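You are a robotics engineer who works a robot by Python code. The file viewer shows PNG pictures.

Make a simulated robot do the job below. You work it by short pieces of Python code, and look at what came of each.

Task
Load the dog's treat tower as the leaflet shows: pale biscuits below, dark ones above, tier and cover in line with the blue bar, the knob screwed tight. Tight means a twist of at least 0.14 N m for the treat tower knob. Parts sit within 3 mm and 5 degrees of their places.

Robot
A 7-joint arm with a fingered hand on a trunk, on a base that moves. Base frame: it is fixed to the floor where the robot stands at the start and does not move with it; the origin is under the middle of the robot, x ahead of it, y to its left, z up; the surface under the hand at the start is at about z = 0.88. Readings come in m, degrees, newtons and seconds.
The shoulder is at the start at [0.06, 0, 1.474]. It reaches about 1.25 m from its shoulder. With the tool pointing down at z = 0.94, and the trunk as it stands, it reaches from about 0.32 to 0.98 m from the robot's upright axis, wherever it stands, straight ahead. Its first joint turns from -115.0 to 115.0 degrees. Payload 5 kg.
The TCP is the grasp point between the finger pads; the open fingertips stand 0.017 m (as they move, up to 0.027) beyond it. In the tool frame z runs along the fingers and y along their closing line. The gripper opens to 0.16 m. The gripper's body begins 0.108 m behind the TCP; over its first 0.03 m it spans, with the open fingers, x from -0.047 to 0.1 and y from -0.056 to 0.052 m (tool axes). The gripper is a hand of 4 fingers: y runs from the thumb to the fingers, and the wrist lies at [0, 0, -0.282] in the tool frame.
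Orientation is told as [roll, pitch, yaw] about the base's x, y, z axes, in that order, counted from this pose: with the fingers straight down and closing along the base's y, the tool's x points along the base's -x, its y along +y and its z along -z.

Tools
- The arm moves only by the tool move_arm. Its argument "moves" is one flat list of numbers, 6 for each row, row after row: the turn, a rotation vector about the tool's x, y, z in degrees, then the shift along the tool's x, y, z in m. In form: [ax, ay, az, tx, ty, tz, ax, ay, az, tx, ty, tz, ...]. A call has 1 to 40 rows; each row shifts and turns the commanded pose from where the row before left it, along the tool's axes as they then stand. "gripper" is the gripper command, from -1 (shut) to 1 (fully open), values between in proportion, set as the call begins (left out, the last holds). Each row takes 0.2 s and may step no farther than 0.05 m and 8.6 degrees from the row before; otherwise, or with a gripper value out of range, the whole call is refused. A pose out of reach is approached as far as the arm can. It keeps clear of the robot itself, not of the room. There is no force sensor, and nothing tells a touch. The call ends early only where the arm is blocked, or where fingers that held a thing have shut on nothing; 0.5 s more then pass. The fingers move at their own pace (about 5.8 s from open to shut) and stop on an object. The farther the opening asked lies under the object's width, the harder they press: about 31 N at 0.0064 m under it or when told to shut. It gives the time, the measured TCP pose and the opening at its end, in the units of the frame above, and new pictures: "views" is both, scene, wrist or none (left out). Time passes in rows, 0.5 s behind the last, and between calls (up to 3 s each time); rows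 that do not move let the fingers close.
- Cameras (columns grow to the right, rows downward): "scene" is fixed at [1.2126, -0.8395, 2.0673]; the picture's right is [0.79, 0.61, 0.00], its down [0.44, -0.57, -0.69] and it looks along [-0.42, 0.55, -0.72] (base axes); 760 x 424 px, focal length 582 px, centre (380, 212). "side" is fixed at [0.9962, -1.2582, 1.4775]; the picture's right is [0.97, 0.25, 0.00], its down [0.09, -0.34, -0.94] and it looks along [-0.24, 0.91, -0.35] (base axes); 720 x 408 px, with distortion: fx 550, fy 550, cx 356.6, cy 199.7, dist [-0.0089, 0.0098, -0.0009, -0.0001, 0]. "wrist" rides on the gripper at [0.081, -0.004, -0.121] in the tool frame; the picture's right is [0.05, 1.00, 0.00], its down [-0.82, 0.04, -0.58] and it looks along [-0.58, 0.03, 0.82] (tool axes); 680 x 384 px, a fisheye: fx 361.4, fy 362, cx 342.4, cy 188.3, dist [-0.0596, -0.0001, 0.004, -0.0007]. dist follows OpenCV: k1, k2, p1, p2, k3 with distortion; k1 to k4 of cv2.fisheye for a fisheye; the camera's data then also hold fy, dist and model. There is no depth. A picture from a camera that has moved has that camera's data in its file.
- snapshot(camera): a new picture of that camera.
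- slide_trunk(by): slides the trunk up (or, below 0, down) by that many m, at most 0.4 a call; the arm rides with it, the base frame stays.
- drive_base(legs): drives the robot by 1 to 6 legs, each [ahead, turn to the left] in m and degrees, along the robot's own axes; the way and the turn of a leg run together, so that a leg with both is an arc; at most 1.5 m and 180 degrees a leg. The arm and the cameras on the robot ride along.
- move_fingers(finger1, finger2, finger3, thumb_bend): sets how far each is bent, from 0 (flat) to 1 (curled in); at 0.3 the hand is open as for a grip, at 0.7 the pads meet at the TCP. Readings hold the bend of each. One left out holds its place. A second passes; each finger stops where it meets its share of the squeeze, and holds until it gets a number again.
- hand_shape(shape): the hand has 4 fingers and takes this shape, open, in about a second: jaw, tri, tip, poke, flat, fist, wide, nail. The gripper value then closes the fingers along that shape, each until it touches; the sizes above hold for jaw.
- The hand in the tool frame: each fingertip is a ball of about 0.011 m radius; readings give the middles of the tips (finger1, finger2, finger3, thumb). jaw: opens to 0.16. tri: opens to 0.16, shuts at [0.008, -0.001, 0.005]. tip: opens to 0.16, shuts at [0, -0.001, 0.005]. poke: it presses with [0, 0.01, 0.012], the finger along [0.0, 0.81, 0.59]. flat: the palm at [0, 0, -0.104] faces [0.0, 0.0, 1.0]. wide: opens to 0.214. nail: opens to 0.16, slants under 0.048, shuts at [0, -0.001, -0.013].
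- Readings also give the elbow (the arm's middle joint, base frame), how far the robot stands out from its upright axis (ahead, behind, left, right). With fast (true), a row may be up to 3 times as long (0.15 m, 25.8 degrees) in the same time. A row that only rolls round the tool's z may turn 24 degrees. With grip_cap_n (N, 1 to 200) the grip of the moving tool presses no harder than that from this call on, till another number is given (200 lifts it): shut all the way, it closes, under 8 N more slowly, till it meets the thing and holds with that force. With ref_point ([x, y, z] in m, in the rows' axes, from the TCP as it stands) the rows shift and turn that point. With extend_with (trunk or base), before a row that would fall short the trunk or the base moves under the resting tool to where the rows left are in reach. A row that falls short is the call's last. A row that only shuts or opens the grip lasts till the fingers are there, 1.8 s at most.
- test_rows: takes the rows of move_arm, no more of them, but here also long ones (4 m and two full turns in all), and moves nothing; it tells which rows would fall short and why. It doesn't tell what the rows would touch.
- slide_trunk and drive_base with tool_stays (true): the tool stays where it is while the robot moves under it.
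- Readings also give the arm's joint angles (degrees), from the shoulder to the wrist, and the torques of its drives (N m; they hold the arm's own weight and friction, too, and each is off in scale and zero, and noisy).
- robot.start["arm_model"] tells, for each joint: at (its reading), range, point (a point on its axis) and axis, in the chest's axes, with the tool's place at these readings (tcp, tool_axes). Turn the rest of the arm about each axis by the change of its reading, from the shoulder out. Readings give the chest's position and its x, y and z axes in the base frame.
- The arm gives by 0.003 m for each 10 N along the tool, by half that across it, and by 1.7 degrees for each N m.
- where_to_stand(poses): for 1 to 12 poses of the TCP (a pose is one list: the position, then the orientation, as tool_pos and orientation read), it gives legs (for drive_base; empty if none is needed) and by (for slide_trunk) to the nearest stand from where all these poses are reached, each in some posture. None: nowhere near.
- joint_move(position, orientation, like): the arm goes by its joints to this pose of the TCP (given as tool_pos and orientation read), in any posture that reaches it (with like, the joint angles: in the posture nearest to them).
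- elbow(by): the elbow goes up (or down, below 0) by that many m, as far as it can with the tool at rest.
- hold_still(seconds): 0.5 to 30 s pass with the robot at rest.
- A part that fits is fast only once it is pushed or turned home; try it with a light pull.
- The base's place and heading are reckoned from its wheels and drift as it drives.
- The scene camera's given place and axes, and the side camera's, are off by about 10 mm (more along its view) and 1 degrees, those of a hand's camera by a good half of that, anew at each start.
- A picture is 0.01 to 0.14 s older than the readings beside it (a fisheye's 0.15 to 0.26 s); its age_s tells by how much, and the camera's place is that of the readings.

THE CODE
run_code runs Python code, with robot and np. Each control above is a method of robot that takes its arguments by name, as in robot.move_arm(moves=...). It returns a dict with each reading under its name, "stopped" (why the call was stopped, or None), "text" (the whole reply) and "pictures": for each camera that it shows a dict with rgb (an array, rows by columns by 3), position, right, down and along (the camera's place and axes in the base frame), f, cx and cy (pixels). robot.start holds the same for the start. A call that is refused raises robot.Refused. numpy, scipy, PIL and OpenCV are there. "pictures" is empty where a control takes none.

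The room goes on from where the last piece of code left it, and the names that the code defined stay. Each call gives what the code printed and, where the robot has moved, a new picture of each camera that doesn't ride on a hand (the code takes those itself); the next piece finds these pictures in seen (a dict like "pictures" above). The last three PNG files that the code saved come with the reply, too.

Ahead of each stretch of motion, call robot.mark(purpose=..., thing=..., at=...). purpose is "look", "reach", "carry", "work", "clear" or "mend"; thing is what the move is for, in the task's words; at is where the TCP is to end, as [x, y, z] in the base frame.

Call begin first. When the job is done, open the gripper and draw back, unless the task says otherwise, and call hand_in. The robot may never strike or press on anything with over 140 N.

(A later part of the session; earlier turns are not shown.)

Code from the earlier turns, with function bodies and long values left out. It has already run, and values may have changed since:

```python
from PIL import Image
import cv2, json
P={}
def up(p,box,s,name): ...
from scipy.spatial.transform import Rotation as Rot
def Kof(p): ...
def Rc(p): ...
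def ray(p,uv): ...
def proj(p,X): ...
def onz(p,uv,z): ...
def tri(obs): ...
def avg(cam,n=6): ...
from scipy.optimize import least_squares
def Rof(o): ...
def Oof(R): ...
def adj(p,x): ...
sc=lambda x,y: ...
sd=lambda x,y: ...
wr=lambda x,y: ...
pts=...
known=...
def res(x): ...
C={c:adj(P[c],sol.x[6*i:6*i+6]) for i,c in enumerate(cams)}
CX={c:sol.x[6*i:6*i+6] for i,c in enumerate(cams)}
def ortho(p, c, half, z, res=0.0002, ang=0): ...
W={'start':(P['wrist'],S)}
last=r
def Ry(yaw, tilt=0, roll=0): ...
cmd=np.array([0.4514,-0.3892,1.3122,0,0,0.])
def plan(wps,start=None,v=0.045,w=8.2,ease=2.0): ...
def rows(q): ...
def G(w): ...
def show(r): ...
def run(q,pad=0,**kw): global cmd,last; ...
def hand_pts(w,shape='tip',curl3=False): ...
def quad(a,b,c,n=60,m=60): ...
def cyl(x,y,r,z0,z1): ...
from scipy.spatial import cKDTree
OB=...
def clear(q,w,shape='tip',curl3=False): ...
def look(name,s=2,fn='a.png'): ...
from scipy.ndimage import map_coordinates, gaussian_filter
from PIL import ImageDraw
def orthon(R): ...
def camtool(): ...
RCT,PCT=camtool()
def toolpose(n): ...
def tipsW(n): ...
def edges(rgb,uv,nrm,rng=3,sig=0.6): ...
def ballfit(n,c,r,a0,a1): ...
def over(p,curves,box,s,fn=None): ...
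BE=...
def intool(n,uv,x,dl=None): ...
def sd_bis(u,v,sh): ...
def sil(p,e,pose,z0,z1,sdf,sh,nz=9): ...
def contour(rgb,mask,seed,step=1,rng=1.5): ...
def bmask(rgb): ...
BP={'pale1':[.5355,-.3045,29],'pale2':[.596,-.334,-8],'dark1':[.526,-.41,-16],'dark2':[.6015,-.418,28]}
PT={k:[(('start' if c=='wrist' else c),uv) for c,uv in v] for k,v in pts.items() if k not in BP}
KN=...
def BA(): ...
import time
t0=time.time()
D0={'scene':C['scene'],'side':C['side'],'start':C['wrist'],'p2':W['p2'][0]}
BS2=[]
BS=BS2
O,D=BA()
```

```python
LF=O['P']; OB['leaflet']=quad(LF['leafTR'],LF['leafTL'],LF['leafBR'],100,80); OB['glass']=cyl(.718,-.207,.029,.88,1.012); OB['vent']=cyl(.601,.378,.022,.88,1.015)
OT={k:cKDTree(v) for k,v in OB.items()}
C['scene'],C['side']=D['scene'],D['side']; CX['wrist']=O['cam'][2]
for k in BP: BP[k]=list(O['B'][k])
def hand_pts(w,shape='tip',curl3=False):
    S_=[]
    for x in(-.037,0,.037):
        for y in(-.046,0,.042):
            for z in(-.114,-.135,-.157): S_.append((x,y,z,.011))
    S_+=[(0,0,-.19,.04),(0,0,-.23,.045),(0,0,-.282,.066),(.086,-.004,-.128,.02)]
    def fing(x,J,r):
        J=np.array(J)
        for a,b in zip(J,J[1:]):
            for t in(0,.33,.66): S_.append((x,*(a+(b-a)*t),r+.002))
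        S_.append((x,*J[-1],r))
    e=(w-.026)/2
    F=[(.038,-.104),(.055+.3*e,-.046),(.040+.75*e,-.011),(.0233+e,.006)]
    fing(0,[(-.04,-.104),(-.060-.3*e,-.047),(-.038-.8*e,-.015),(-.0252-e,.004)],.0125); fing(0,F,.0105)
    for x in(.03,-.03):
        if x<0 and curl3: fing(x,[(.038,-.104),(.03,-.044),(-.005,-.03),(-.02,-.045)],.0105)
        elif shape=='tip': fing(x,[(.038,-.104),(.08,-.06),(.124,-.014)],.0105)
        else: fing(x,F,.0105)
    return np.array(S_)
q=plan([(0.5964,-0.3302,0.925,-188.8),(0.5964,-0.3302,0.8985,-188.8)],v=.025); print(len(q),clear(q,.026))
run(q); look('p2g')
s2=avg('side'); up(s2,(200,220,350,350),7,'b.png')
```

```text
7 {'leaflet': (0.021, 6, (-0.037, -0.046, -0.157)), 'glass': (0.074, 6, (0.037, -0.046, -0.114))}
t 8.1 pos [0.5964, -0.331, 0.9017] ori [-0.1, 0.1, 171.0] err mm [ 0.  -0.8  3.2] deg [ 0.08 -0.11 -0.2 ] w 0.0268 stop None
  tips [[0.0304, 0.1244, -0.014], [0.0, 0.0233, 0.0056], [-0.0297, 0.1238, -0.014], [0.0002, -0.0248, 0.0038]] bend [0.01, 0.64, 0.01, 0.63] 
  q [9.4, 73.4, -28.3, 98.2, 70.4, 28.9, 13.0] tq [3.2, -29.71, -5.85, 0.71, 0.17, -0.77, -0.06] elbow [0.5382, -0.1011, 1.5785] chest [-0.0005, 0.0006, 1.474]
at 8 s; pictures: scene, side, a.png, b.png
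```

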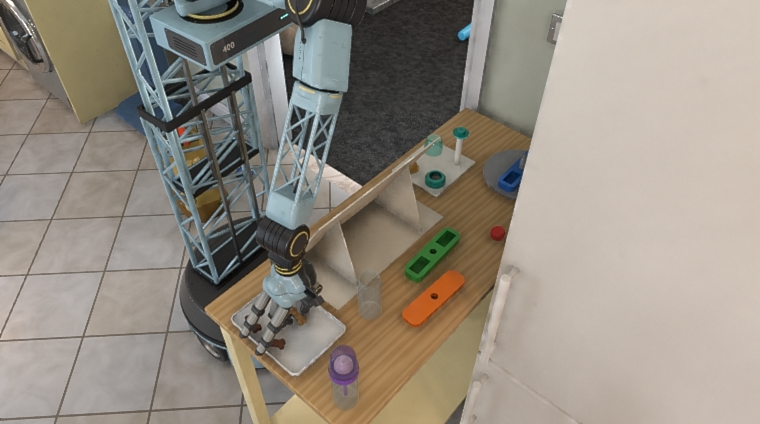

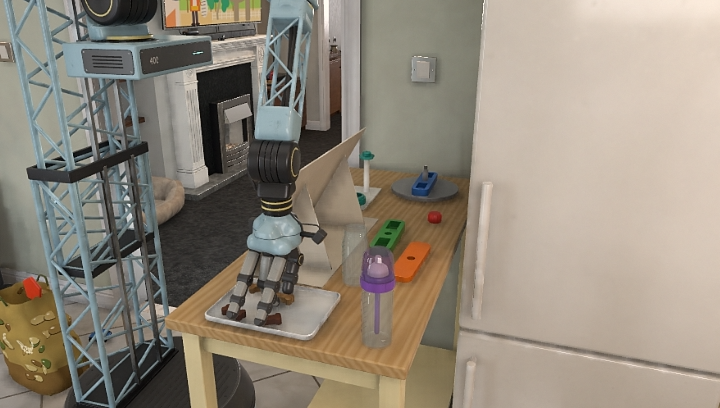

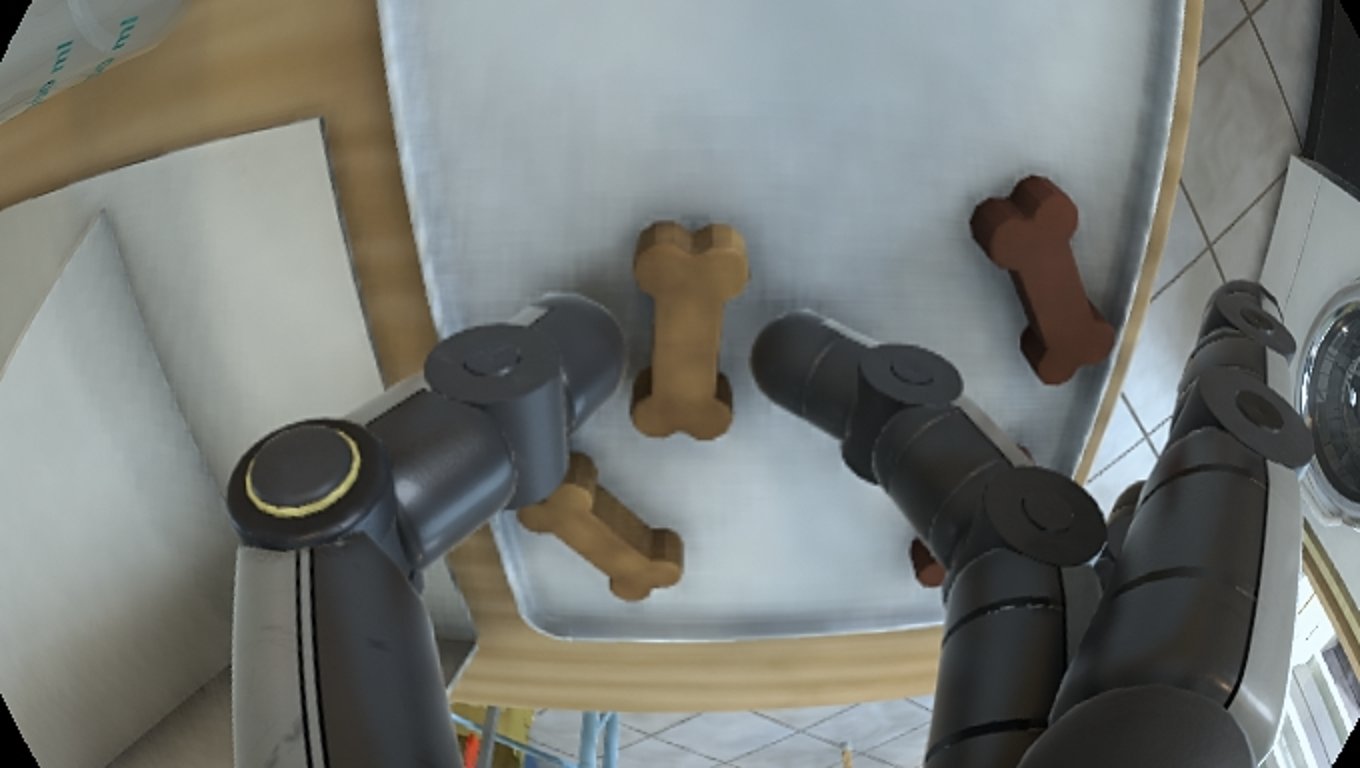

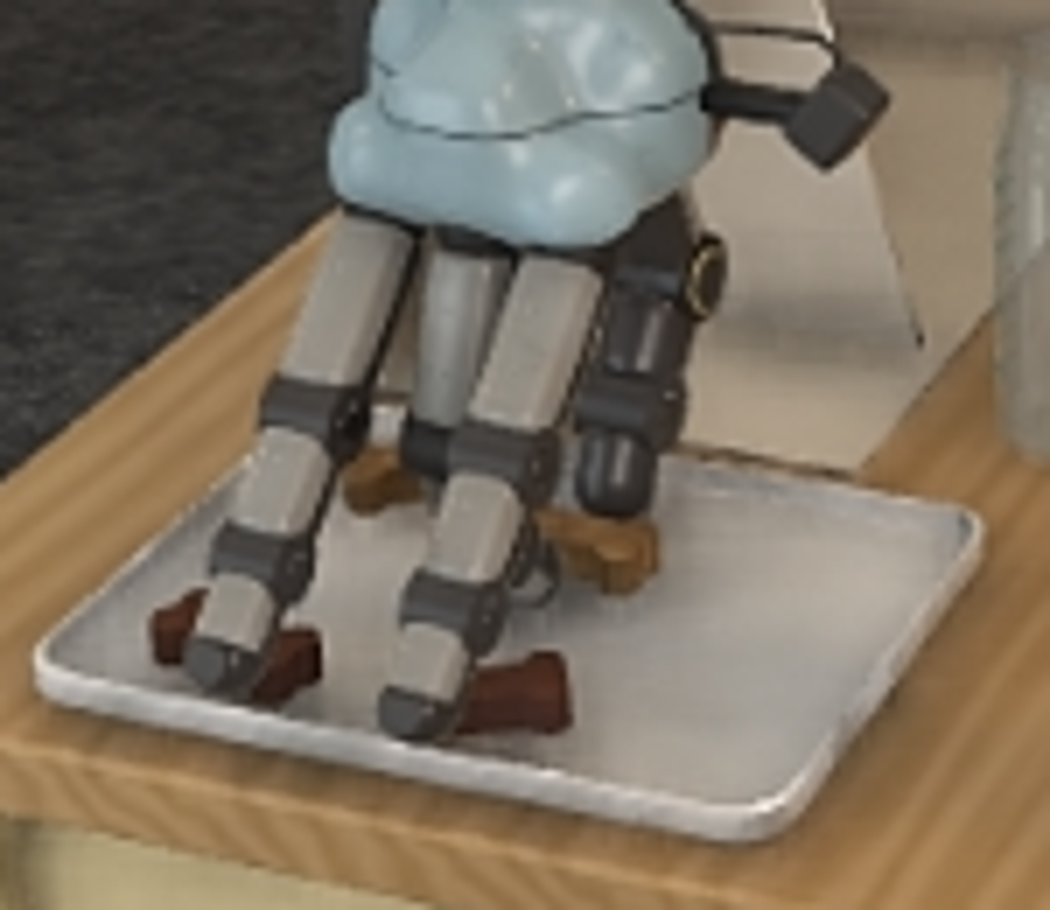

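```python
w=W['p2g'][0]
for k,seed in[('pale2',(344,168)),('dark2',(522,140))]: BS.append(('p2g',k,contour(w['rgb'],bmask(w['rgb']),seed)))
PT['leafBackR'].append(('p2g',(320/2-.5,118/2-.5)))
PT['strut']=[('p2',(192/2-.5,134/2-.5)),('p2g',(103/2-.5,209/2-.5))]
O,D=BA()
for k in['cam','zt','rad','noise','sh','bz','B']: print(k,O[k])
q=np.array([cmd,cmd+[0,0,.0036,0,0,0]])
run(q,pad=5,gripper=-1,grip_cap_n=8); look('p2c')
```

```text
{'pt': 0.68, 'pl': 0.8, 'kn': 0.85, 'ball': 0.38, 'bis': 0.34, 'pr': 1.37}
cam [[ 0.006  -0.0024 -0.0006 -0.0051  0.0088 -0.0014]
 [ 0.0021 -0.001   0.0092 -0.003  -0.0024 -0.0043]
 [-0.0012 -0.0009 -0.0007  0.0038  0.0022 -0.0093]]
zt [0.8785]
rad [0.0102 0.0122]
noise [[-0.     -0.0001  0.0001  0.0003 -0.001   0.0004]
 [ 0.0004  0.0004  0.0002 -0.0034  0.0041 -0.001 ]
 [-0.0009 -0.0005 -0.0025  0.004  -0.0004  0.0019]]
sh [0.0183 0.0054 0.0064 0.0072]
bz [0.8836 0.8949]
B {'pale1': array([ 0.5347, -0.301 , 32.0429]), 'pale2': array([ 0.5959, -0.3305, -8.9689]), 'dark1': array([  0.5258,  -0.4082, -17.3053]), 'dark2': array([ 0.6027, -0.4159, 28.4521])}
t 9.8 pos [0.597, -0.33, 0.9022] ori [0.0, 0.1, 171.0] err mm [0.6 0.2 0.1] deg [-0.02 -0.1  -0.2 ] w 0.0121 stop None
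  tips [[0.03, 0.1096, -0.0022], [-0.0001, 0.0147, 0.0053], [-0.0303, 0.1087, -0.0025], [0.0003, -0.0181, 0.0029]] bend [0.14, 0.68, 0.14, 0.67] 
  q [9.3, 73.2, -28.2, 98.4, 70.5, 28.7, 13.0] tq [2.9, -33.48, -8.5, 0.72, -0.15, -0.64, -0.1] elbow [0.5362, -0.0982, 1.583] chest [-0.0004, 0.0005, 1.4736]
at 10 s; pictures: scene, side, a.png
```

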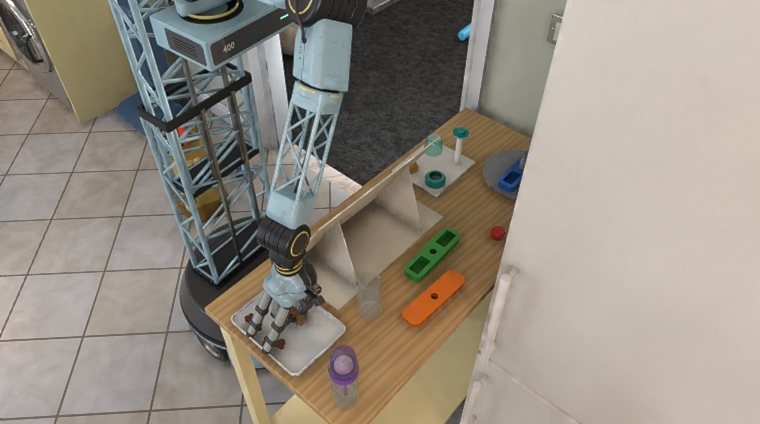

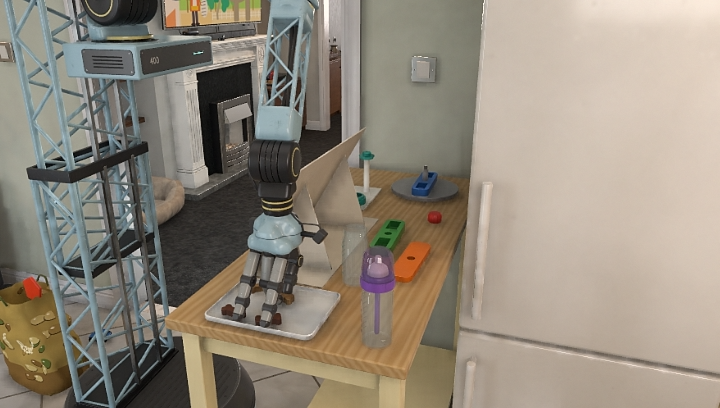

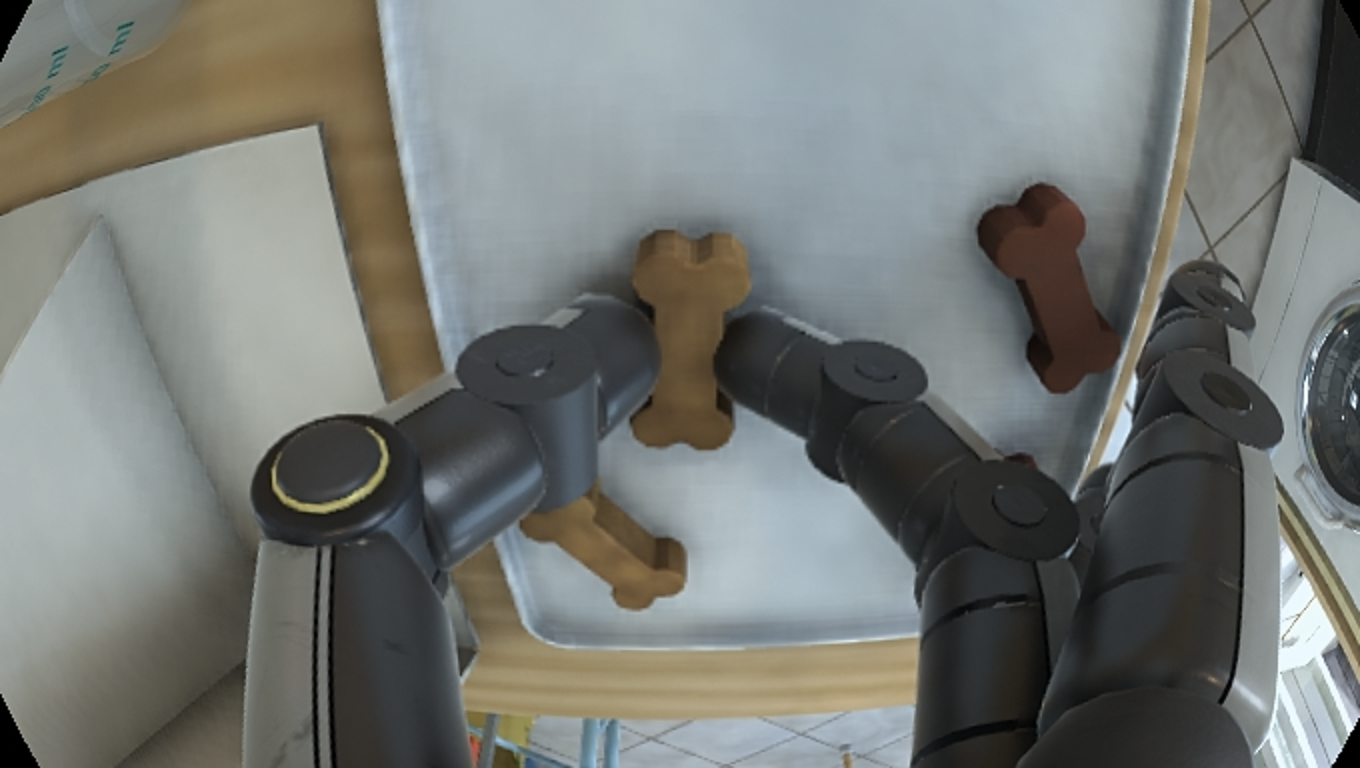

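```python
w=W['p2c'][0]
BS.append(('p2c','dark2',contour(w['rgb'],bmask(w['rgb']),(526,145))))
e=contour(w['rgb'],bmask(w['rgb']),(344,170)); e=e[(e[:,1]<148)|(e[:,1]>210)]; BS.append(('p2c','pale2',e))
PT['leafBackR'].append(('p2c',(318/2-.5,125/2-.5))); PT['strut'].append(('p2c',(101/2-.5,216/2-.5)))
import inspect
STALE={'p2':6,'p2g':6}
def BA():
    wn=[n for n in W if any(b[0]==n for b in BS) or any(c==n for v in PT.values() for c,_ in v)]; pn=list(PT); bn=list(BP)
    X0=np.array([tri([(C[c] if c in C else W[c][0],uv) for c,uv in PT[k]])[0] for k in pn])
    parts=dict(cam=np.zeros((3,6)),zt=np.array([.88]),rad=np.array([.0105,.013]),noise=np.zeros((len(wn),6)),X=X0,bp=np.array([BP[k] for k in bn]),sh=np.array([.0183,.0054,.0064,.0072]),bz=np.array([.884,.895]))
    st=np.array([[STALE.get(n,1)] for n in wn])
    def unp(x):
        o={};i=0
        for k,v in parts.items(): o[k]=x[i:i+v.size].reshape(v.shape); i+=v.size
        return o
    def camsof(o):
        D={'scene':adj(P['scene'],o['cam'][0]),'side':adj(P['side'],o['cam'][1])}
        for n,z in zip(wn,o['noise']): D[n]=adj(W[n][0],o['cam'][2]+z)
        return D
    def res(x,v=False):
        o=unp(x); D=camsof(o); r={}
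        r['pt']=np.concatenate([(proj(D[c],X)-uv)/.6 for k,X in zip(pn,o['X']) for c,uv in PT[k]])
        r['pl']=np.array([(X[2]-o['zt'][0]-(.001 if 'leaf' in k else 0))/.001 for k,X in zip(pn,o['X']) if k.startswith(('tbl','leafBack','cloth'))])
        r['kn']=np.concatenate([(proj(D[c],tipsW(n)[i])-uv)/.7 for c,n,i,uv in KN])
        b=[]
        for n,i,e in BE:
            w=adj(W[n][0],o['cam'][2]); T=tipsW(n)[i]-w['position']
            b.append((np.linalg.norm(np.cross(ray(w,e),T),axis=1)-o['rad'][int(i==3)])/(.003 if i==3 else .0015))
        r['ball']=np.concatenate(b)
        r['bis']=np.concatenate([sil(D[n],e,o['bp'][bn.index(k)],*o['bz'],sd_bis,o['sh'])/1. for n,k,e in BS])
        r['pr']=np.r_[(o['cam']/(np.array([[1],[1],[.55]])*[.007,.007,.012,.012,.012,.012])).ravel(),(o['noise']/st/[.0004,.0004,.0004,.002,.002,.002]).ravel(),(o['zt']-.88)/.005,(o['bz'][0]-.8845)/.001,(o['rad']-[.0105,.013])/.001]
        if v: print({k:round(float(np.sqrt(np.mean(a**2))),2) for k,a in r.items()})
        return np.concatenate(list(r.values()))
    s=least_squares(res,np.concatenate([v.ravel() for v in parts.values()]),loss='soft_l1',f_scale=2,x_scale='jac',max_nfev=25)
    res(s.x,True); o=unp(s.x); o['P']=dict(zip(pn,o['X'])); o['B']=dict(zip(bn,o['bp'])); return o,camsof(o)
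O,D=BA()
for k in['cam','zt','rad','noise','sh','bz','B']: print(k,O[k])
C['scene'],C['side']=D['scene'],D['side']; CX['wrist']=O['cam'][2]
for k in BP: BP[k]=list(O['B'][k])
print(O['P']['bluepocket'],[onz(C['side'],(350+x/8-.5,140+y/8-.5),O['P']['bluepocket'][2]) for x,y in[(572,362),(601,317),(634,275)]])
q=np.vstack([cmd,cmd+[0,0,.008,0,0,0],plan([(0.598,-0.333,0.96,-188.8),(0.66,-0.325,1.06,-178),(0.745,-0.19,1.09,-155),(0.772,0.2,1.08,-112),(0.78,0.46,1.04,-96),(0.782,0.51,1.01,-94)],start=cmd+[0,0,.016,0,0,0])])
print(len(q),clear(q,.014)); print(robot.test_rows(moves=rows(q))['text'])
```

```text
{'pt': 0.64, 'pl': 0.85, 'kn': 0.88, 'ball': 0.33, 'bis': 0.35, 'pr': 0.64}
cam [[ 0.0038 -0.0014  0.0019 -0.003   0.0102 -0.0025]
 [ 0.003   0.0007  0.0111 -0.0012 -0.0037 -0.004 ]
 [-0.0006 -0.0011 -0.0004  0.0034  0.0001 -0.008 ]]
zt [0.8778]
rad [0.0101 0.0125]
noise [[ 0.0002 -0.0001  0.      0.0002  0.0028 -0.0005]
 [-0.0017  0.003  -0.0003  0.0007  0.0063 -0.0051]
 [-0.0039  0.0017 -0.0031  0.0068  0.0061 -0.0005]
 [ 0.0003 -0.0005  0.      0.0014 -0.0008  0.0004]]
sh [0.0183 0.0053 0.0064 0.0071]
bz [0.8853 0.8964]
B {'pale1': array([ 0.5342, -0.2995, 32.0591]), 'pale2': array([ 0.5951, -0.3287, -8.748 ]), 'dark1': array([  0.5254,  -0.4064, -17.271 ]), 'dark2': array([ 0.6022, -0.4141, 28.5325])}
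[0.7727 0.3929 0.9126] [array([0.774 , 0.3917, 0.9126]), array([0.7769, 0.4511, 0.9126]), array([0.7822, 0.5105, 0.9126])]
29 {'leaflet': (0.021, 1, (-0.037, -0.046, -0.157)), 'glass': (0.056, 9, (0.0, -0.019, 0.004)), 'bottle': (0.025, 9, (0.03, 0.124, -0.014)), 'fridge': (0.053, 18, (0.03, 0.124, -0.014)), 'wall': (0.032, 28, (0.086, -0.004, -0.128))}
every row is in reach
fingertips at the last pose, as now bent (base frame): [[0.895, 0.532, 1.011], [0.799, 0.509, 1.003], [0.891, 0.472, 1.011], [0.766, 0.511, 1.006]]
at 10 s; pictures: scene, side
```

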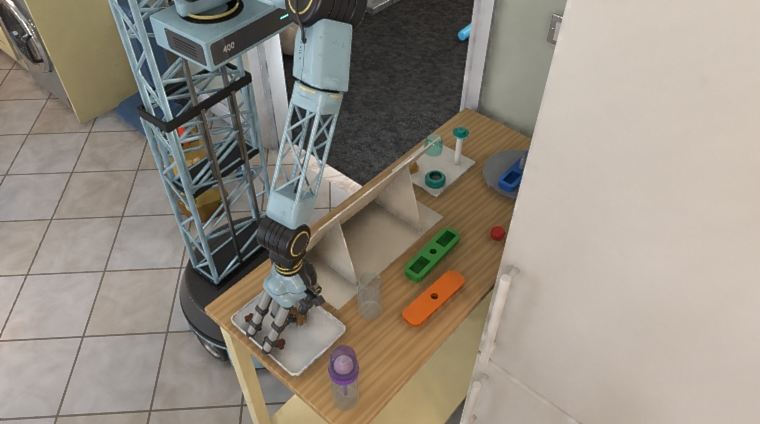

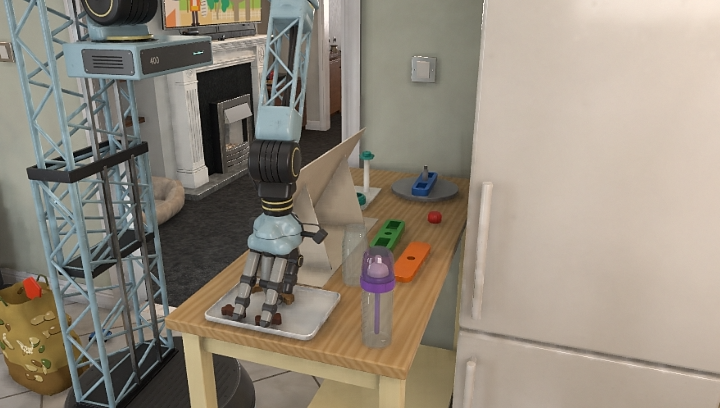

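```python
robot.mark(purpose='carry',thing='pale biscuit',at=[0.782,0.51,0.931])
q=np.vstack([cmd,cmd+[0,0,.008,0,0,0],plan([(0.598,-0.333,0.97,-188.8),(0.655,-0.325,1.08,-178),(0.745,-0.19,1.10,-155),(0.768,0.2,1.08,-112),(0.778,0.46,1.04,-96),(0.782,0.51,1.01,-94)],start=cmd+[0,0,.016,0,0,0])])
print(clear(q,.014))
run(q,pad=2); look('t1')
s2=avg('side'); up(s2,(370,80,490,210),7,'b.png')
```

```text
{'leaflet': (0.021, 1, (-0.037, -0.046, -0.157)), 'glass': (0.068, 9, (0.0, -0.019, 0.004)), 'bottle': (0.034, 9, (0.03, 0.124, -0.014)), 'fridge': (0.057, 18, (0.03, 0.124, -0.014)), 'wall': (0.032, 28, (0.086, -0.004, -0.128))}
t 16.0 pos [0.7855, 0.5106, 1.008] ori [0.0, 0.3, -94.3] err mm [ 3.5  0.6 -2. ] deg [ 0.3  -0.02 -0.3 ] w 0.0105 stop None
  tips [[0.0304, 0.1018, 0.0026], [-0.0001, 0.0147, 0.0053], [-0.0298, 0.1018, 0.0033], [0.0002, -0.0176, 0.004]] bend [0.19, 0.68, 0.19, 0.67] 
  q [-46.2, 80.0, -27.2, 50.7, 33.5, 55.3, 24.8] tq [3.09, -41.82, -6.11, -6.54, -0.03, -0.44, -0.04] elbow [0.4198, 0.3474, 1.523] chest [0.0, 0.0, 1.4742]
at 16 s; pictures: scene, side, a.png, b.png
```

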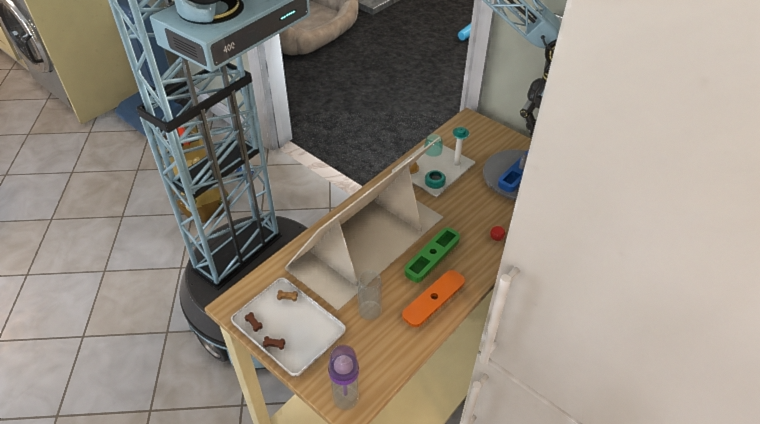

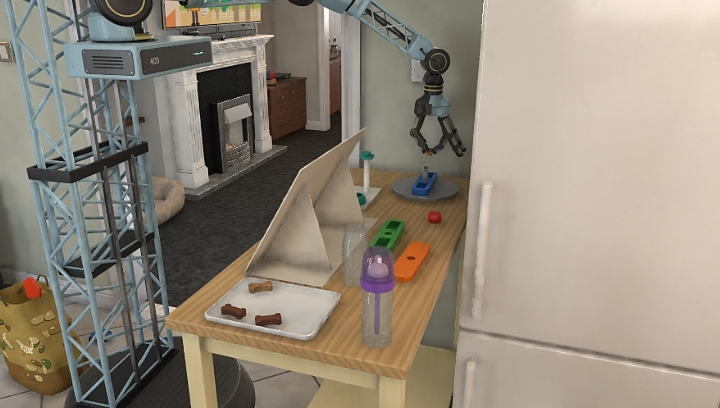

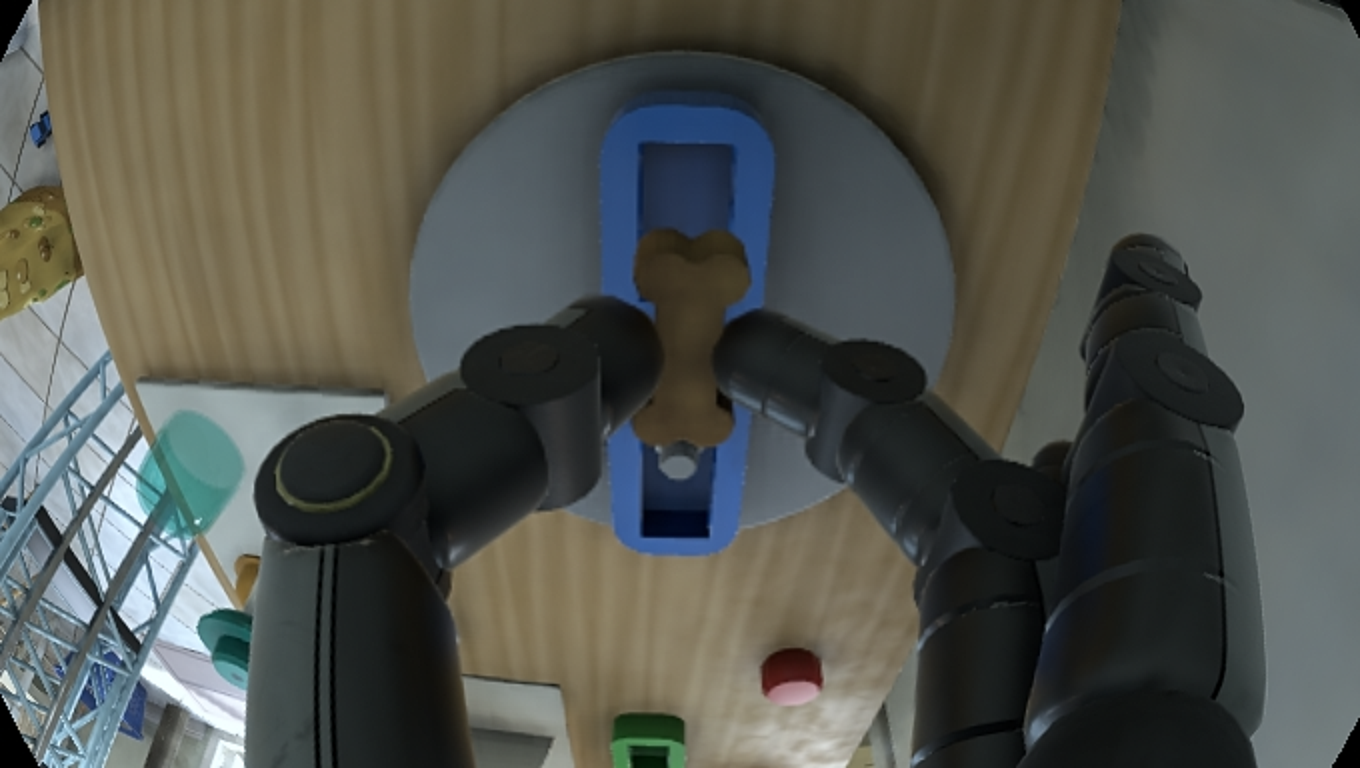

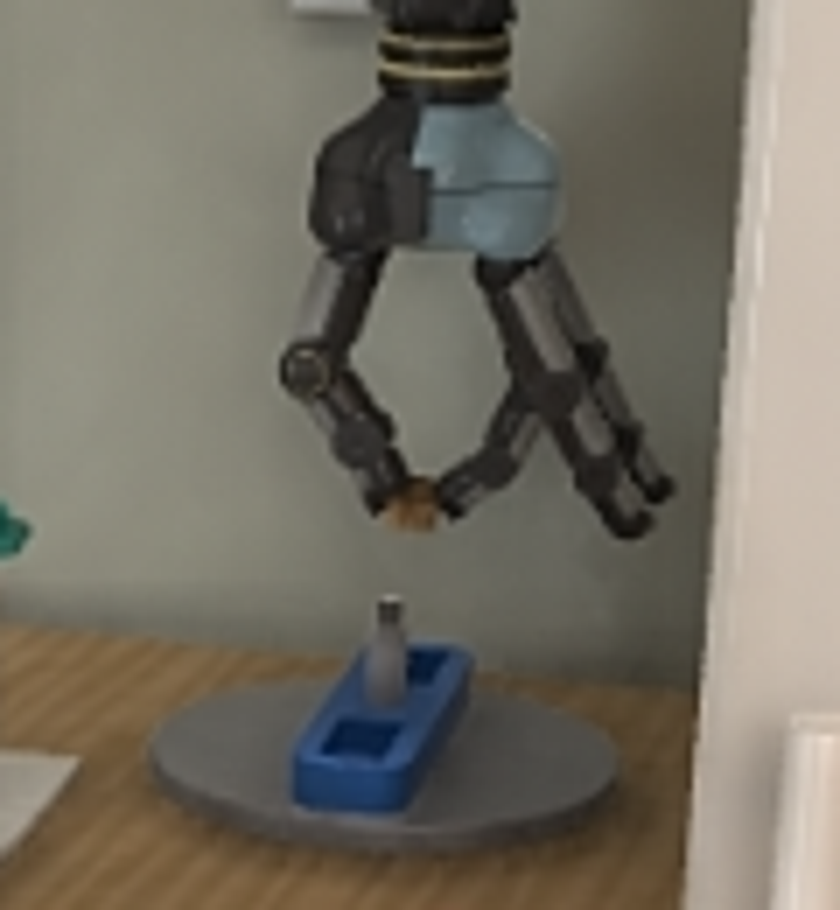

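```python
def gam(p,g=.7):
    q=dict(p); q['rgb']=(255*(p['rgb']/255.)**g).astype(np.uint8); return q
w=W['t1'][0]
up(gam(w),(280,35,410,290),5,'a.png'); up(gam(w),(220,310,430,384),6,'b.png')
wc=adj(w,CX['wrist'])
o,_=ortho(gam(wc),(0.777,0.451),(0.11,0.11),0.9126,0.0002,85); Image.fromarray(o).save('c.png')
print(onz(wc,(np.array([[639,143],[736,145],[641,537],[709,538],[638,301]])/2-.5),.9126))
print(tri([(wc,(678/2-.5,466/2-.5)),(C['side'],(350+606/8-.5,140+205/8-.5))]))
print(onz(wc,(388/2-.5,390/2-.5),.879),O['P']['cloth'],onz(wc,(560/2-.5,686/2-.5),.88),O['P']['leafBackL'])
```

```text
[[0.7698 0.5307 0.9126]
 [0.7997 0.5296 0.9126]
 [0.7613 0.3573 0.9126]
 [0.7913 0.3563 0.9126]
 [0.7668 0.4745 0.9126]]
(array([0.7791, 0.4435, 0.9622]), [array([-2.1,  0.3]), array([0.4, 0.1])])
[0.6453 0.4144 0.879 ] [0.6387 0.4241 0.878 ] [0.692  0.1668 0.88  ] [0.6863 0.1682 0.8784]
at 16 s; pictures: a.png, b.png, c.png
```

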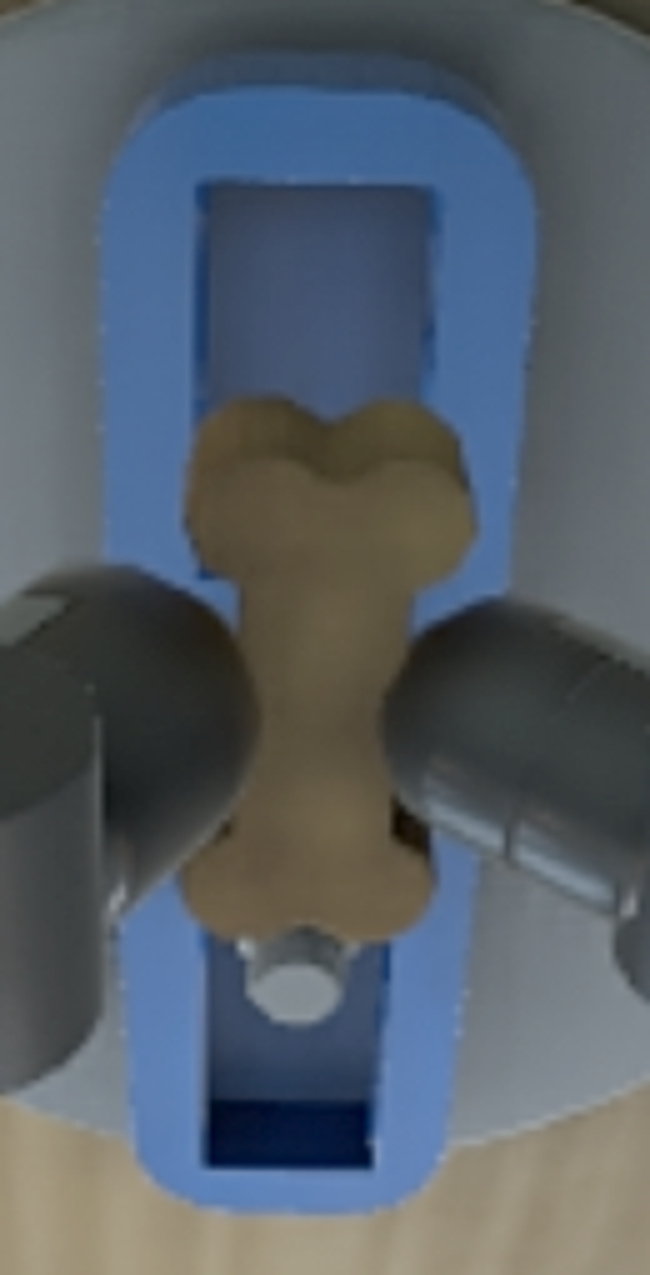

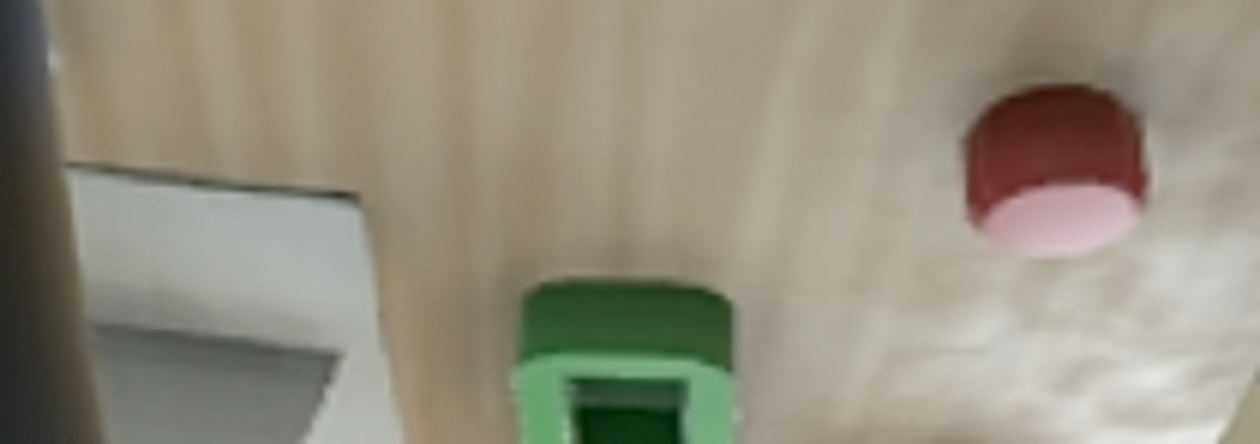

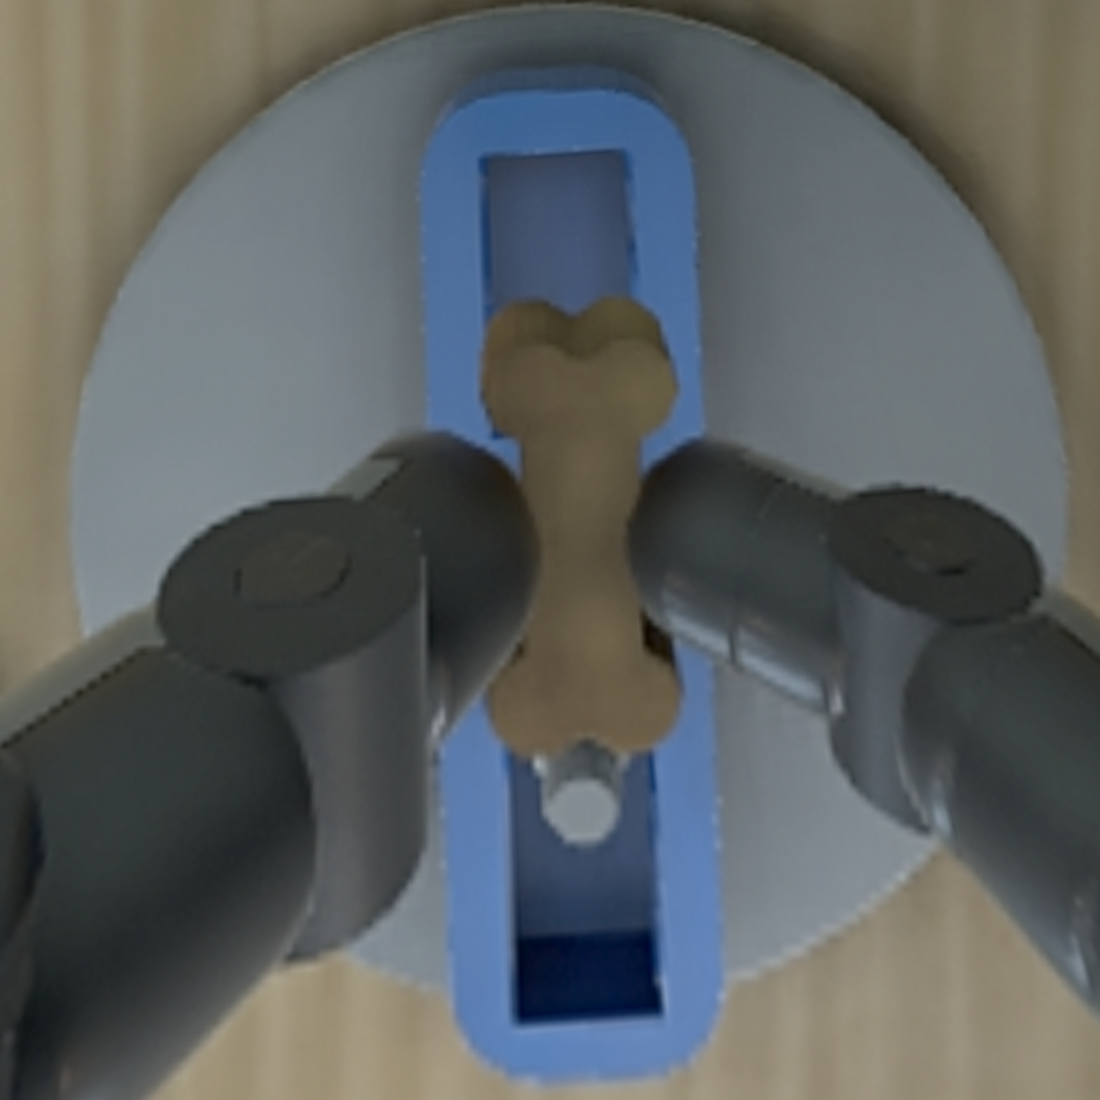

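```python
def inframe(p,R,t):
    q=dict(p); q['position']=R.T@(p['position']-t); q['right'],q['down'],q['along']=(R.T@Rc(p)).T; return q
def wcam(n): return adj(W[n][0],CX['wrist'])
SH=O['sh']; BH=0.011
def bis_edges(n,seed=(344,170),band=(148,208)):
    w=W[n][0]; e=contour(w['rgb'],bmask(w['rgb']),seed); return e[(e[:,1]<band[0])|(e[:,1]>band[1])]
def bis_outline(x,z):
    a=np.linspace(0,2*np.pi,40); Pp=[]
    for su in(1,-1):
        for sv in(1,-1): Pp+=list(np.c_[su*SH[0]+SH[2]*np.cos(a),sv*SH[1]+SH[2]*np.sin(a)])
    for sv in(1,-1): Pp+=list(np.c_[np.linspace(-SH[0],SH[0],30),np.full(30,sv*SH[3])])
    Pp=np.array(Pp); Pp=Pp[sd_bis(Pp[:,0],Pp[:,1],SH)>-1e-5]
    return np.c_[Pp,np.full(len(Pp),z)]@Rot.from_euler('ZYX',x[3:6],degrees=True).as_matrix().T+x[:3]
def fit_bis(n,e,x0,sz=.001,sp=5):
    c=wcam(n); x0=np.array(x0,float)
    def f(x):
        R=Rot.from_euler('ZYX',x[3:6],degrees=True).as_matrix()
        return np.r_[sil(inframe(c,R,x[:3]),e,[0,0,0],-BH/2,BH/2,sd_bis,SH),(x[2]-x0[2])/sz,x[4]/sp,x[5]/sp]
    s=least_squares(f,x0,loss='soft_l1',x_scale=[.001]*3+[1]*3); print(n,'biscuit',s.x,'rms',np.median(np.abs(s.fun))); return s.x
w=W['t1'][0]; f=w['rgb'].astype(float); m=(f[...,0]-f[...,2]>12); m[:,:312]=0; m[:,380:]=0; m[228:]=0
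e=contour(w['rgb'],m,(344,170)); e=e[(e[:,1]<148)|((e[:,1]>210)&(np.abs(e[:,0]-340)>10))]
Rt_,pt_=toolpose('t1')
xb=fit_bis('t1',e,[*(pt_-[0,0,.0114]),85.7,0,0]); BT=Rt_.T@(xb[:3]-pt_); print('in tool',BT,'yaw off',xb[3]-180-Oof(Rt_)[2])
over(gam(w),[proj(wcam('t1'),bis_outline(xb,BH/2)),proj(wcam('t1'),bis_outline(xb,-BH/2))],(290,100,400,240),7,'a.png')
print(Oof(Rt_),[Oof(toolpose(n)[0]) for n in W])
```

```text
t1 biscuit [ 0.7843  0.5079  0.9934 85.8833  1.7394  1.7826] rms 0.26817099406063943
in tool [-0.0029 -0.001   0.0146] yaw off 0.29746200902414444
[  0.0504   0.1395 -94.4142] [array([-0.0592, -0.0848, -0.0834]), array([-0.0495, -0.0845, -0.087 ]), array([ -0.1917,  -0.2301, 169.8705]), array([ -0.1335,  -0.1308, 170.973 ]), array([ -0.123 ,  -0.1183, 171.0469]), array([  0.0504,   0.1395, -94.4142])]
at 16 s; pictures: a.png
```

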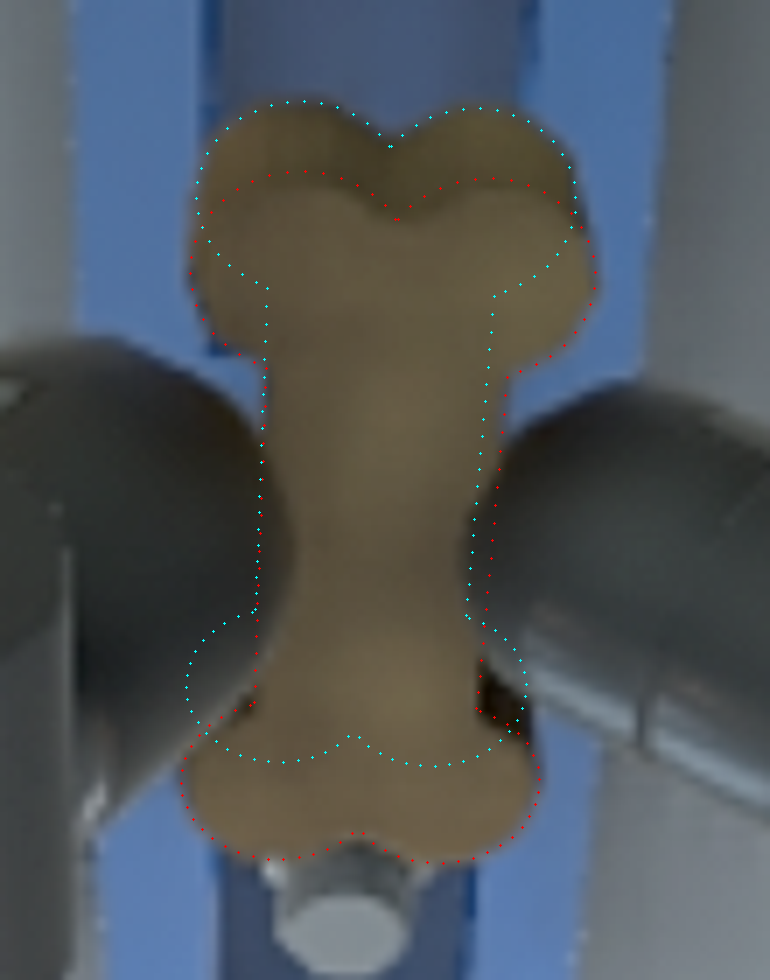

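```python
def rebase(yawoff=0.,k=1.):
    global cmd
    cmd=cmd.copy(); cmd[:3]+=k*(np.array(last['tool_pos'])-cmd[:3]); cmd[3]+=yawoff
rebase(-0.3)
q=plan([(0.7843,0.503,0.96,-93.05),(0.7843,0.503,0.937,-93.05)],v=.03)
run(q,pad=2); w=look('t2'); up(gam(w),(250,70,440,290),5,'b.png')
```

```text
t 17.5 pos [0.7821, 0.5035, 0.9376] ori [-0.1, 0.1, -92.9] err mm [-2.2  0.5  0.6] deg [0.11 0.09 0.15] w 0.0105 stop None
  tips [[0.0304, 0.1018, 0.0026], [-0.0001, 0.0147, 0.0053], [-0.0298, 0.1018, 0.0033], [0.0002, -0.0176, 0.004]] bend [0.19, 0.68, 0.19, 0.67] 
  q [-44.6, 85.9, -25.6, 46.7, 33.1, 52.8, 24.2] tq [2.89, -41.85, -5.5, -6.55, -0.18, -0.37, -0.11] elbow [0.4285, 0.3408, 1.467] chest [0.0001, 0.0001, 1.4742]
at 18 s; pictures: scene, side, a.png, b.png
```

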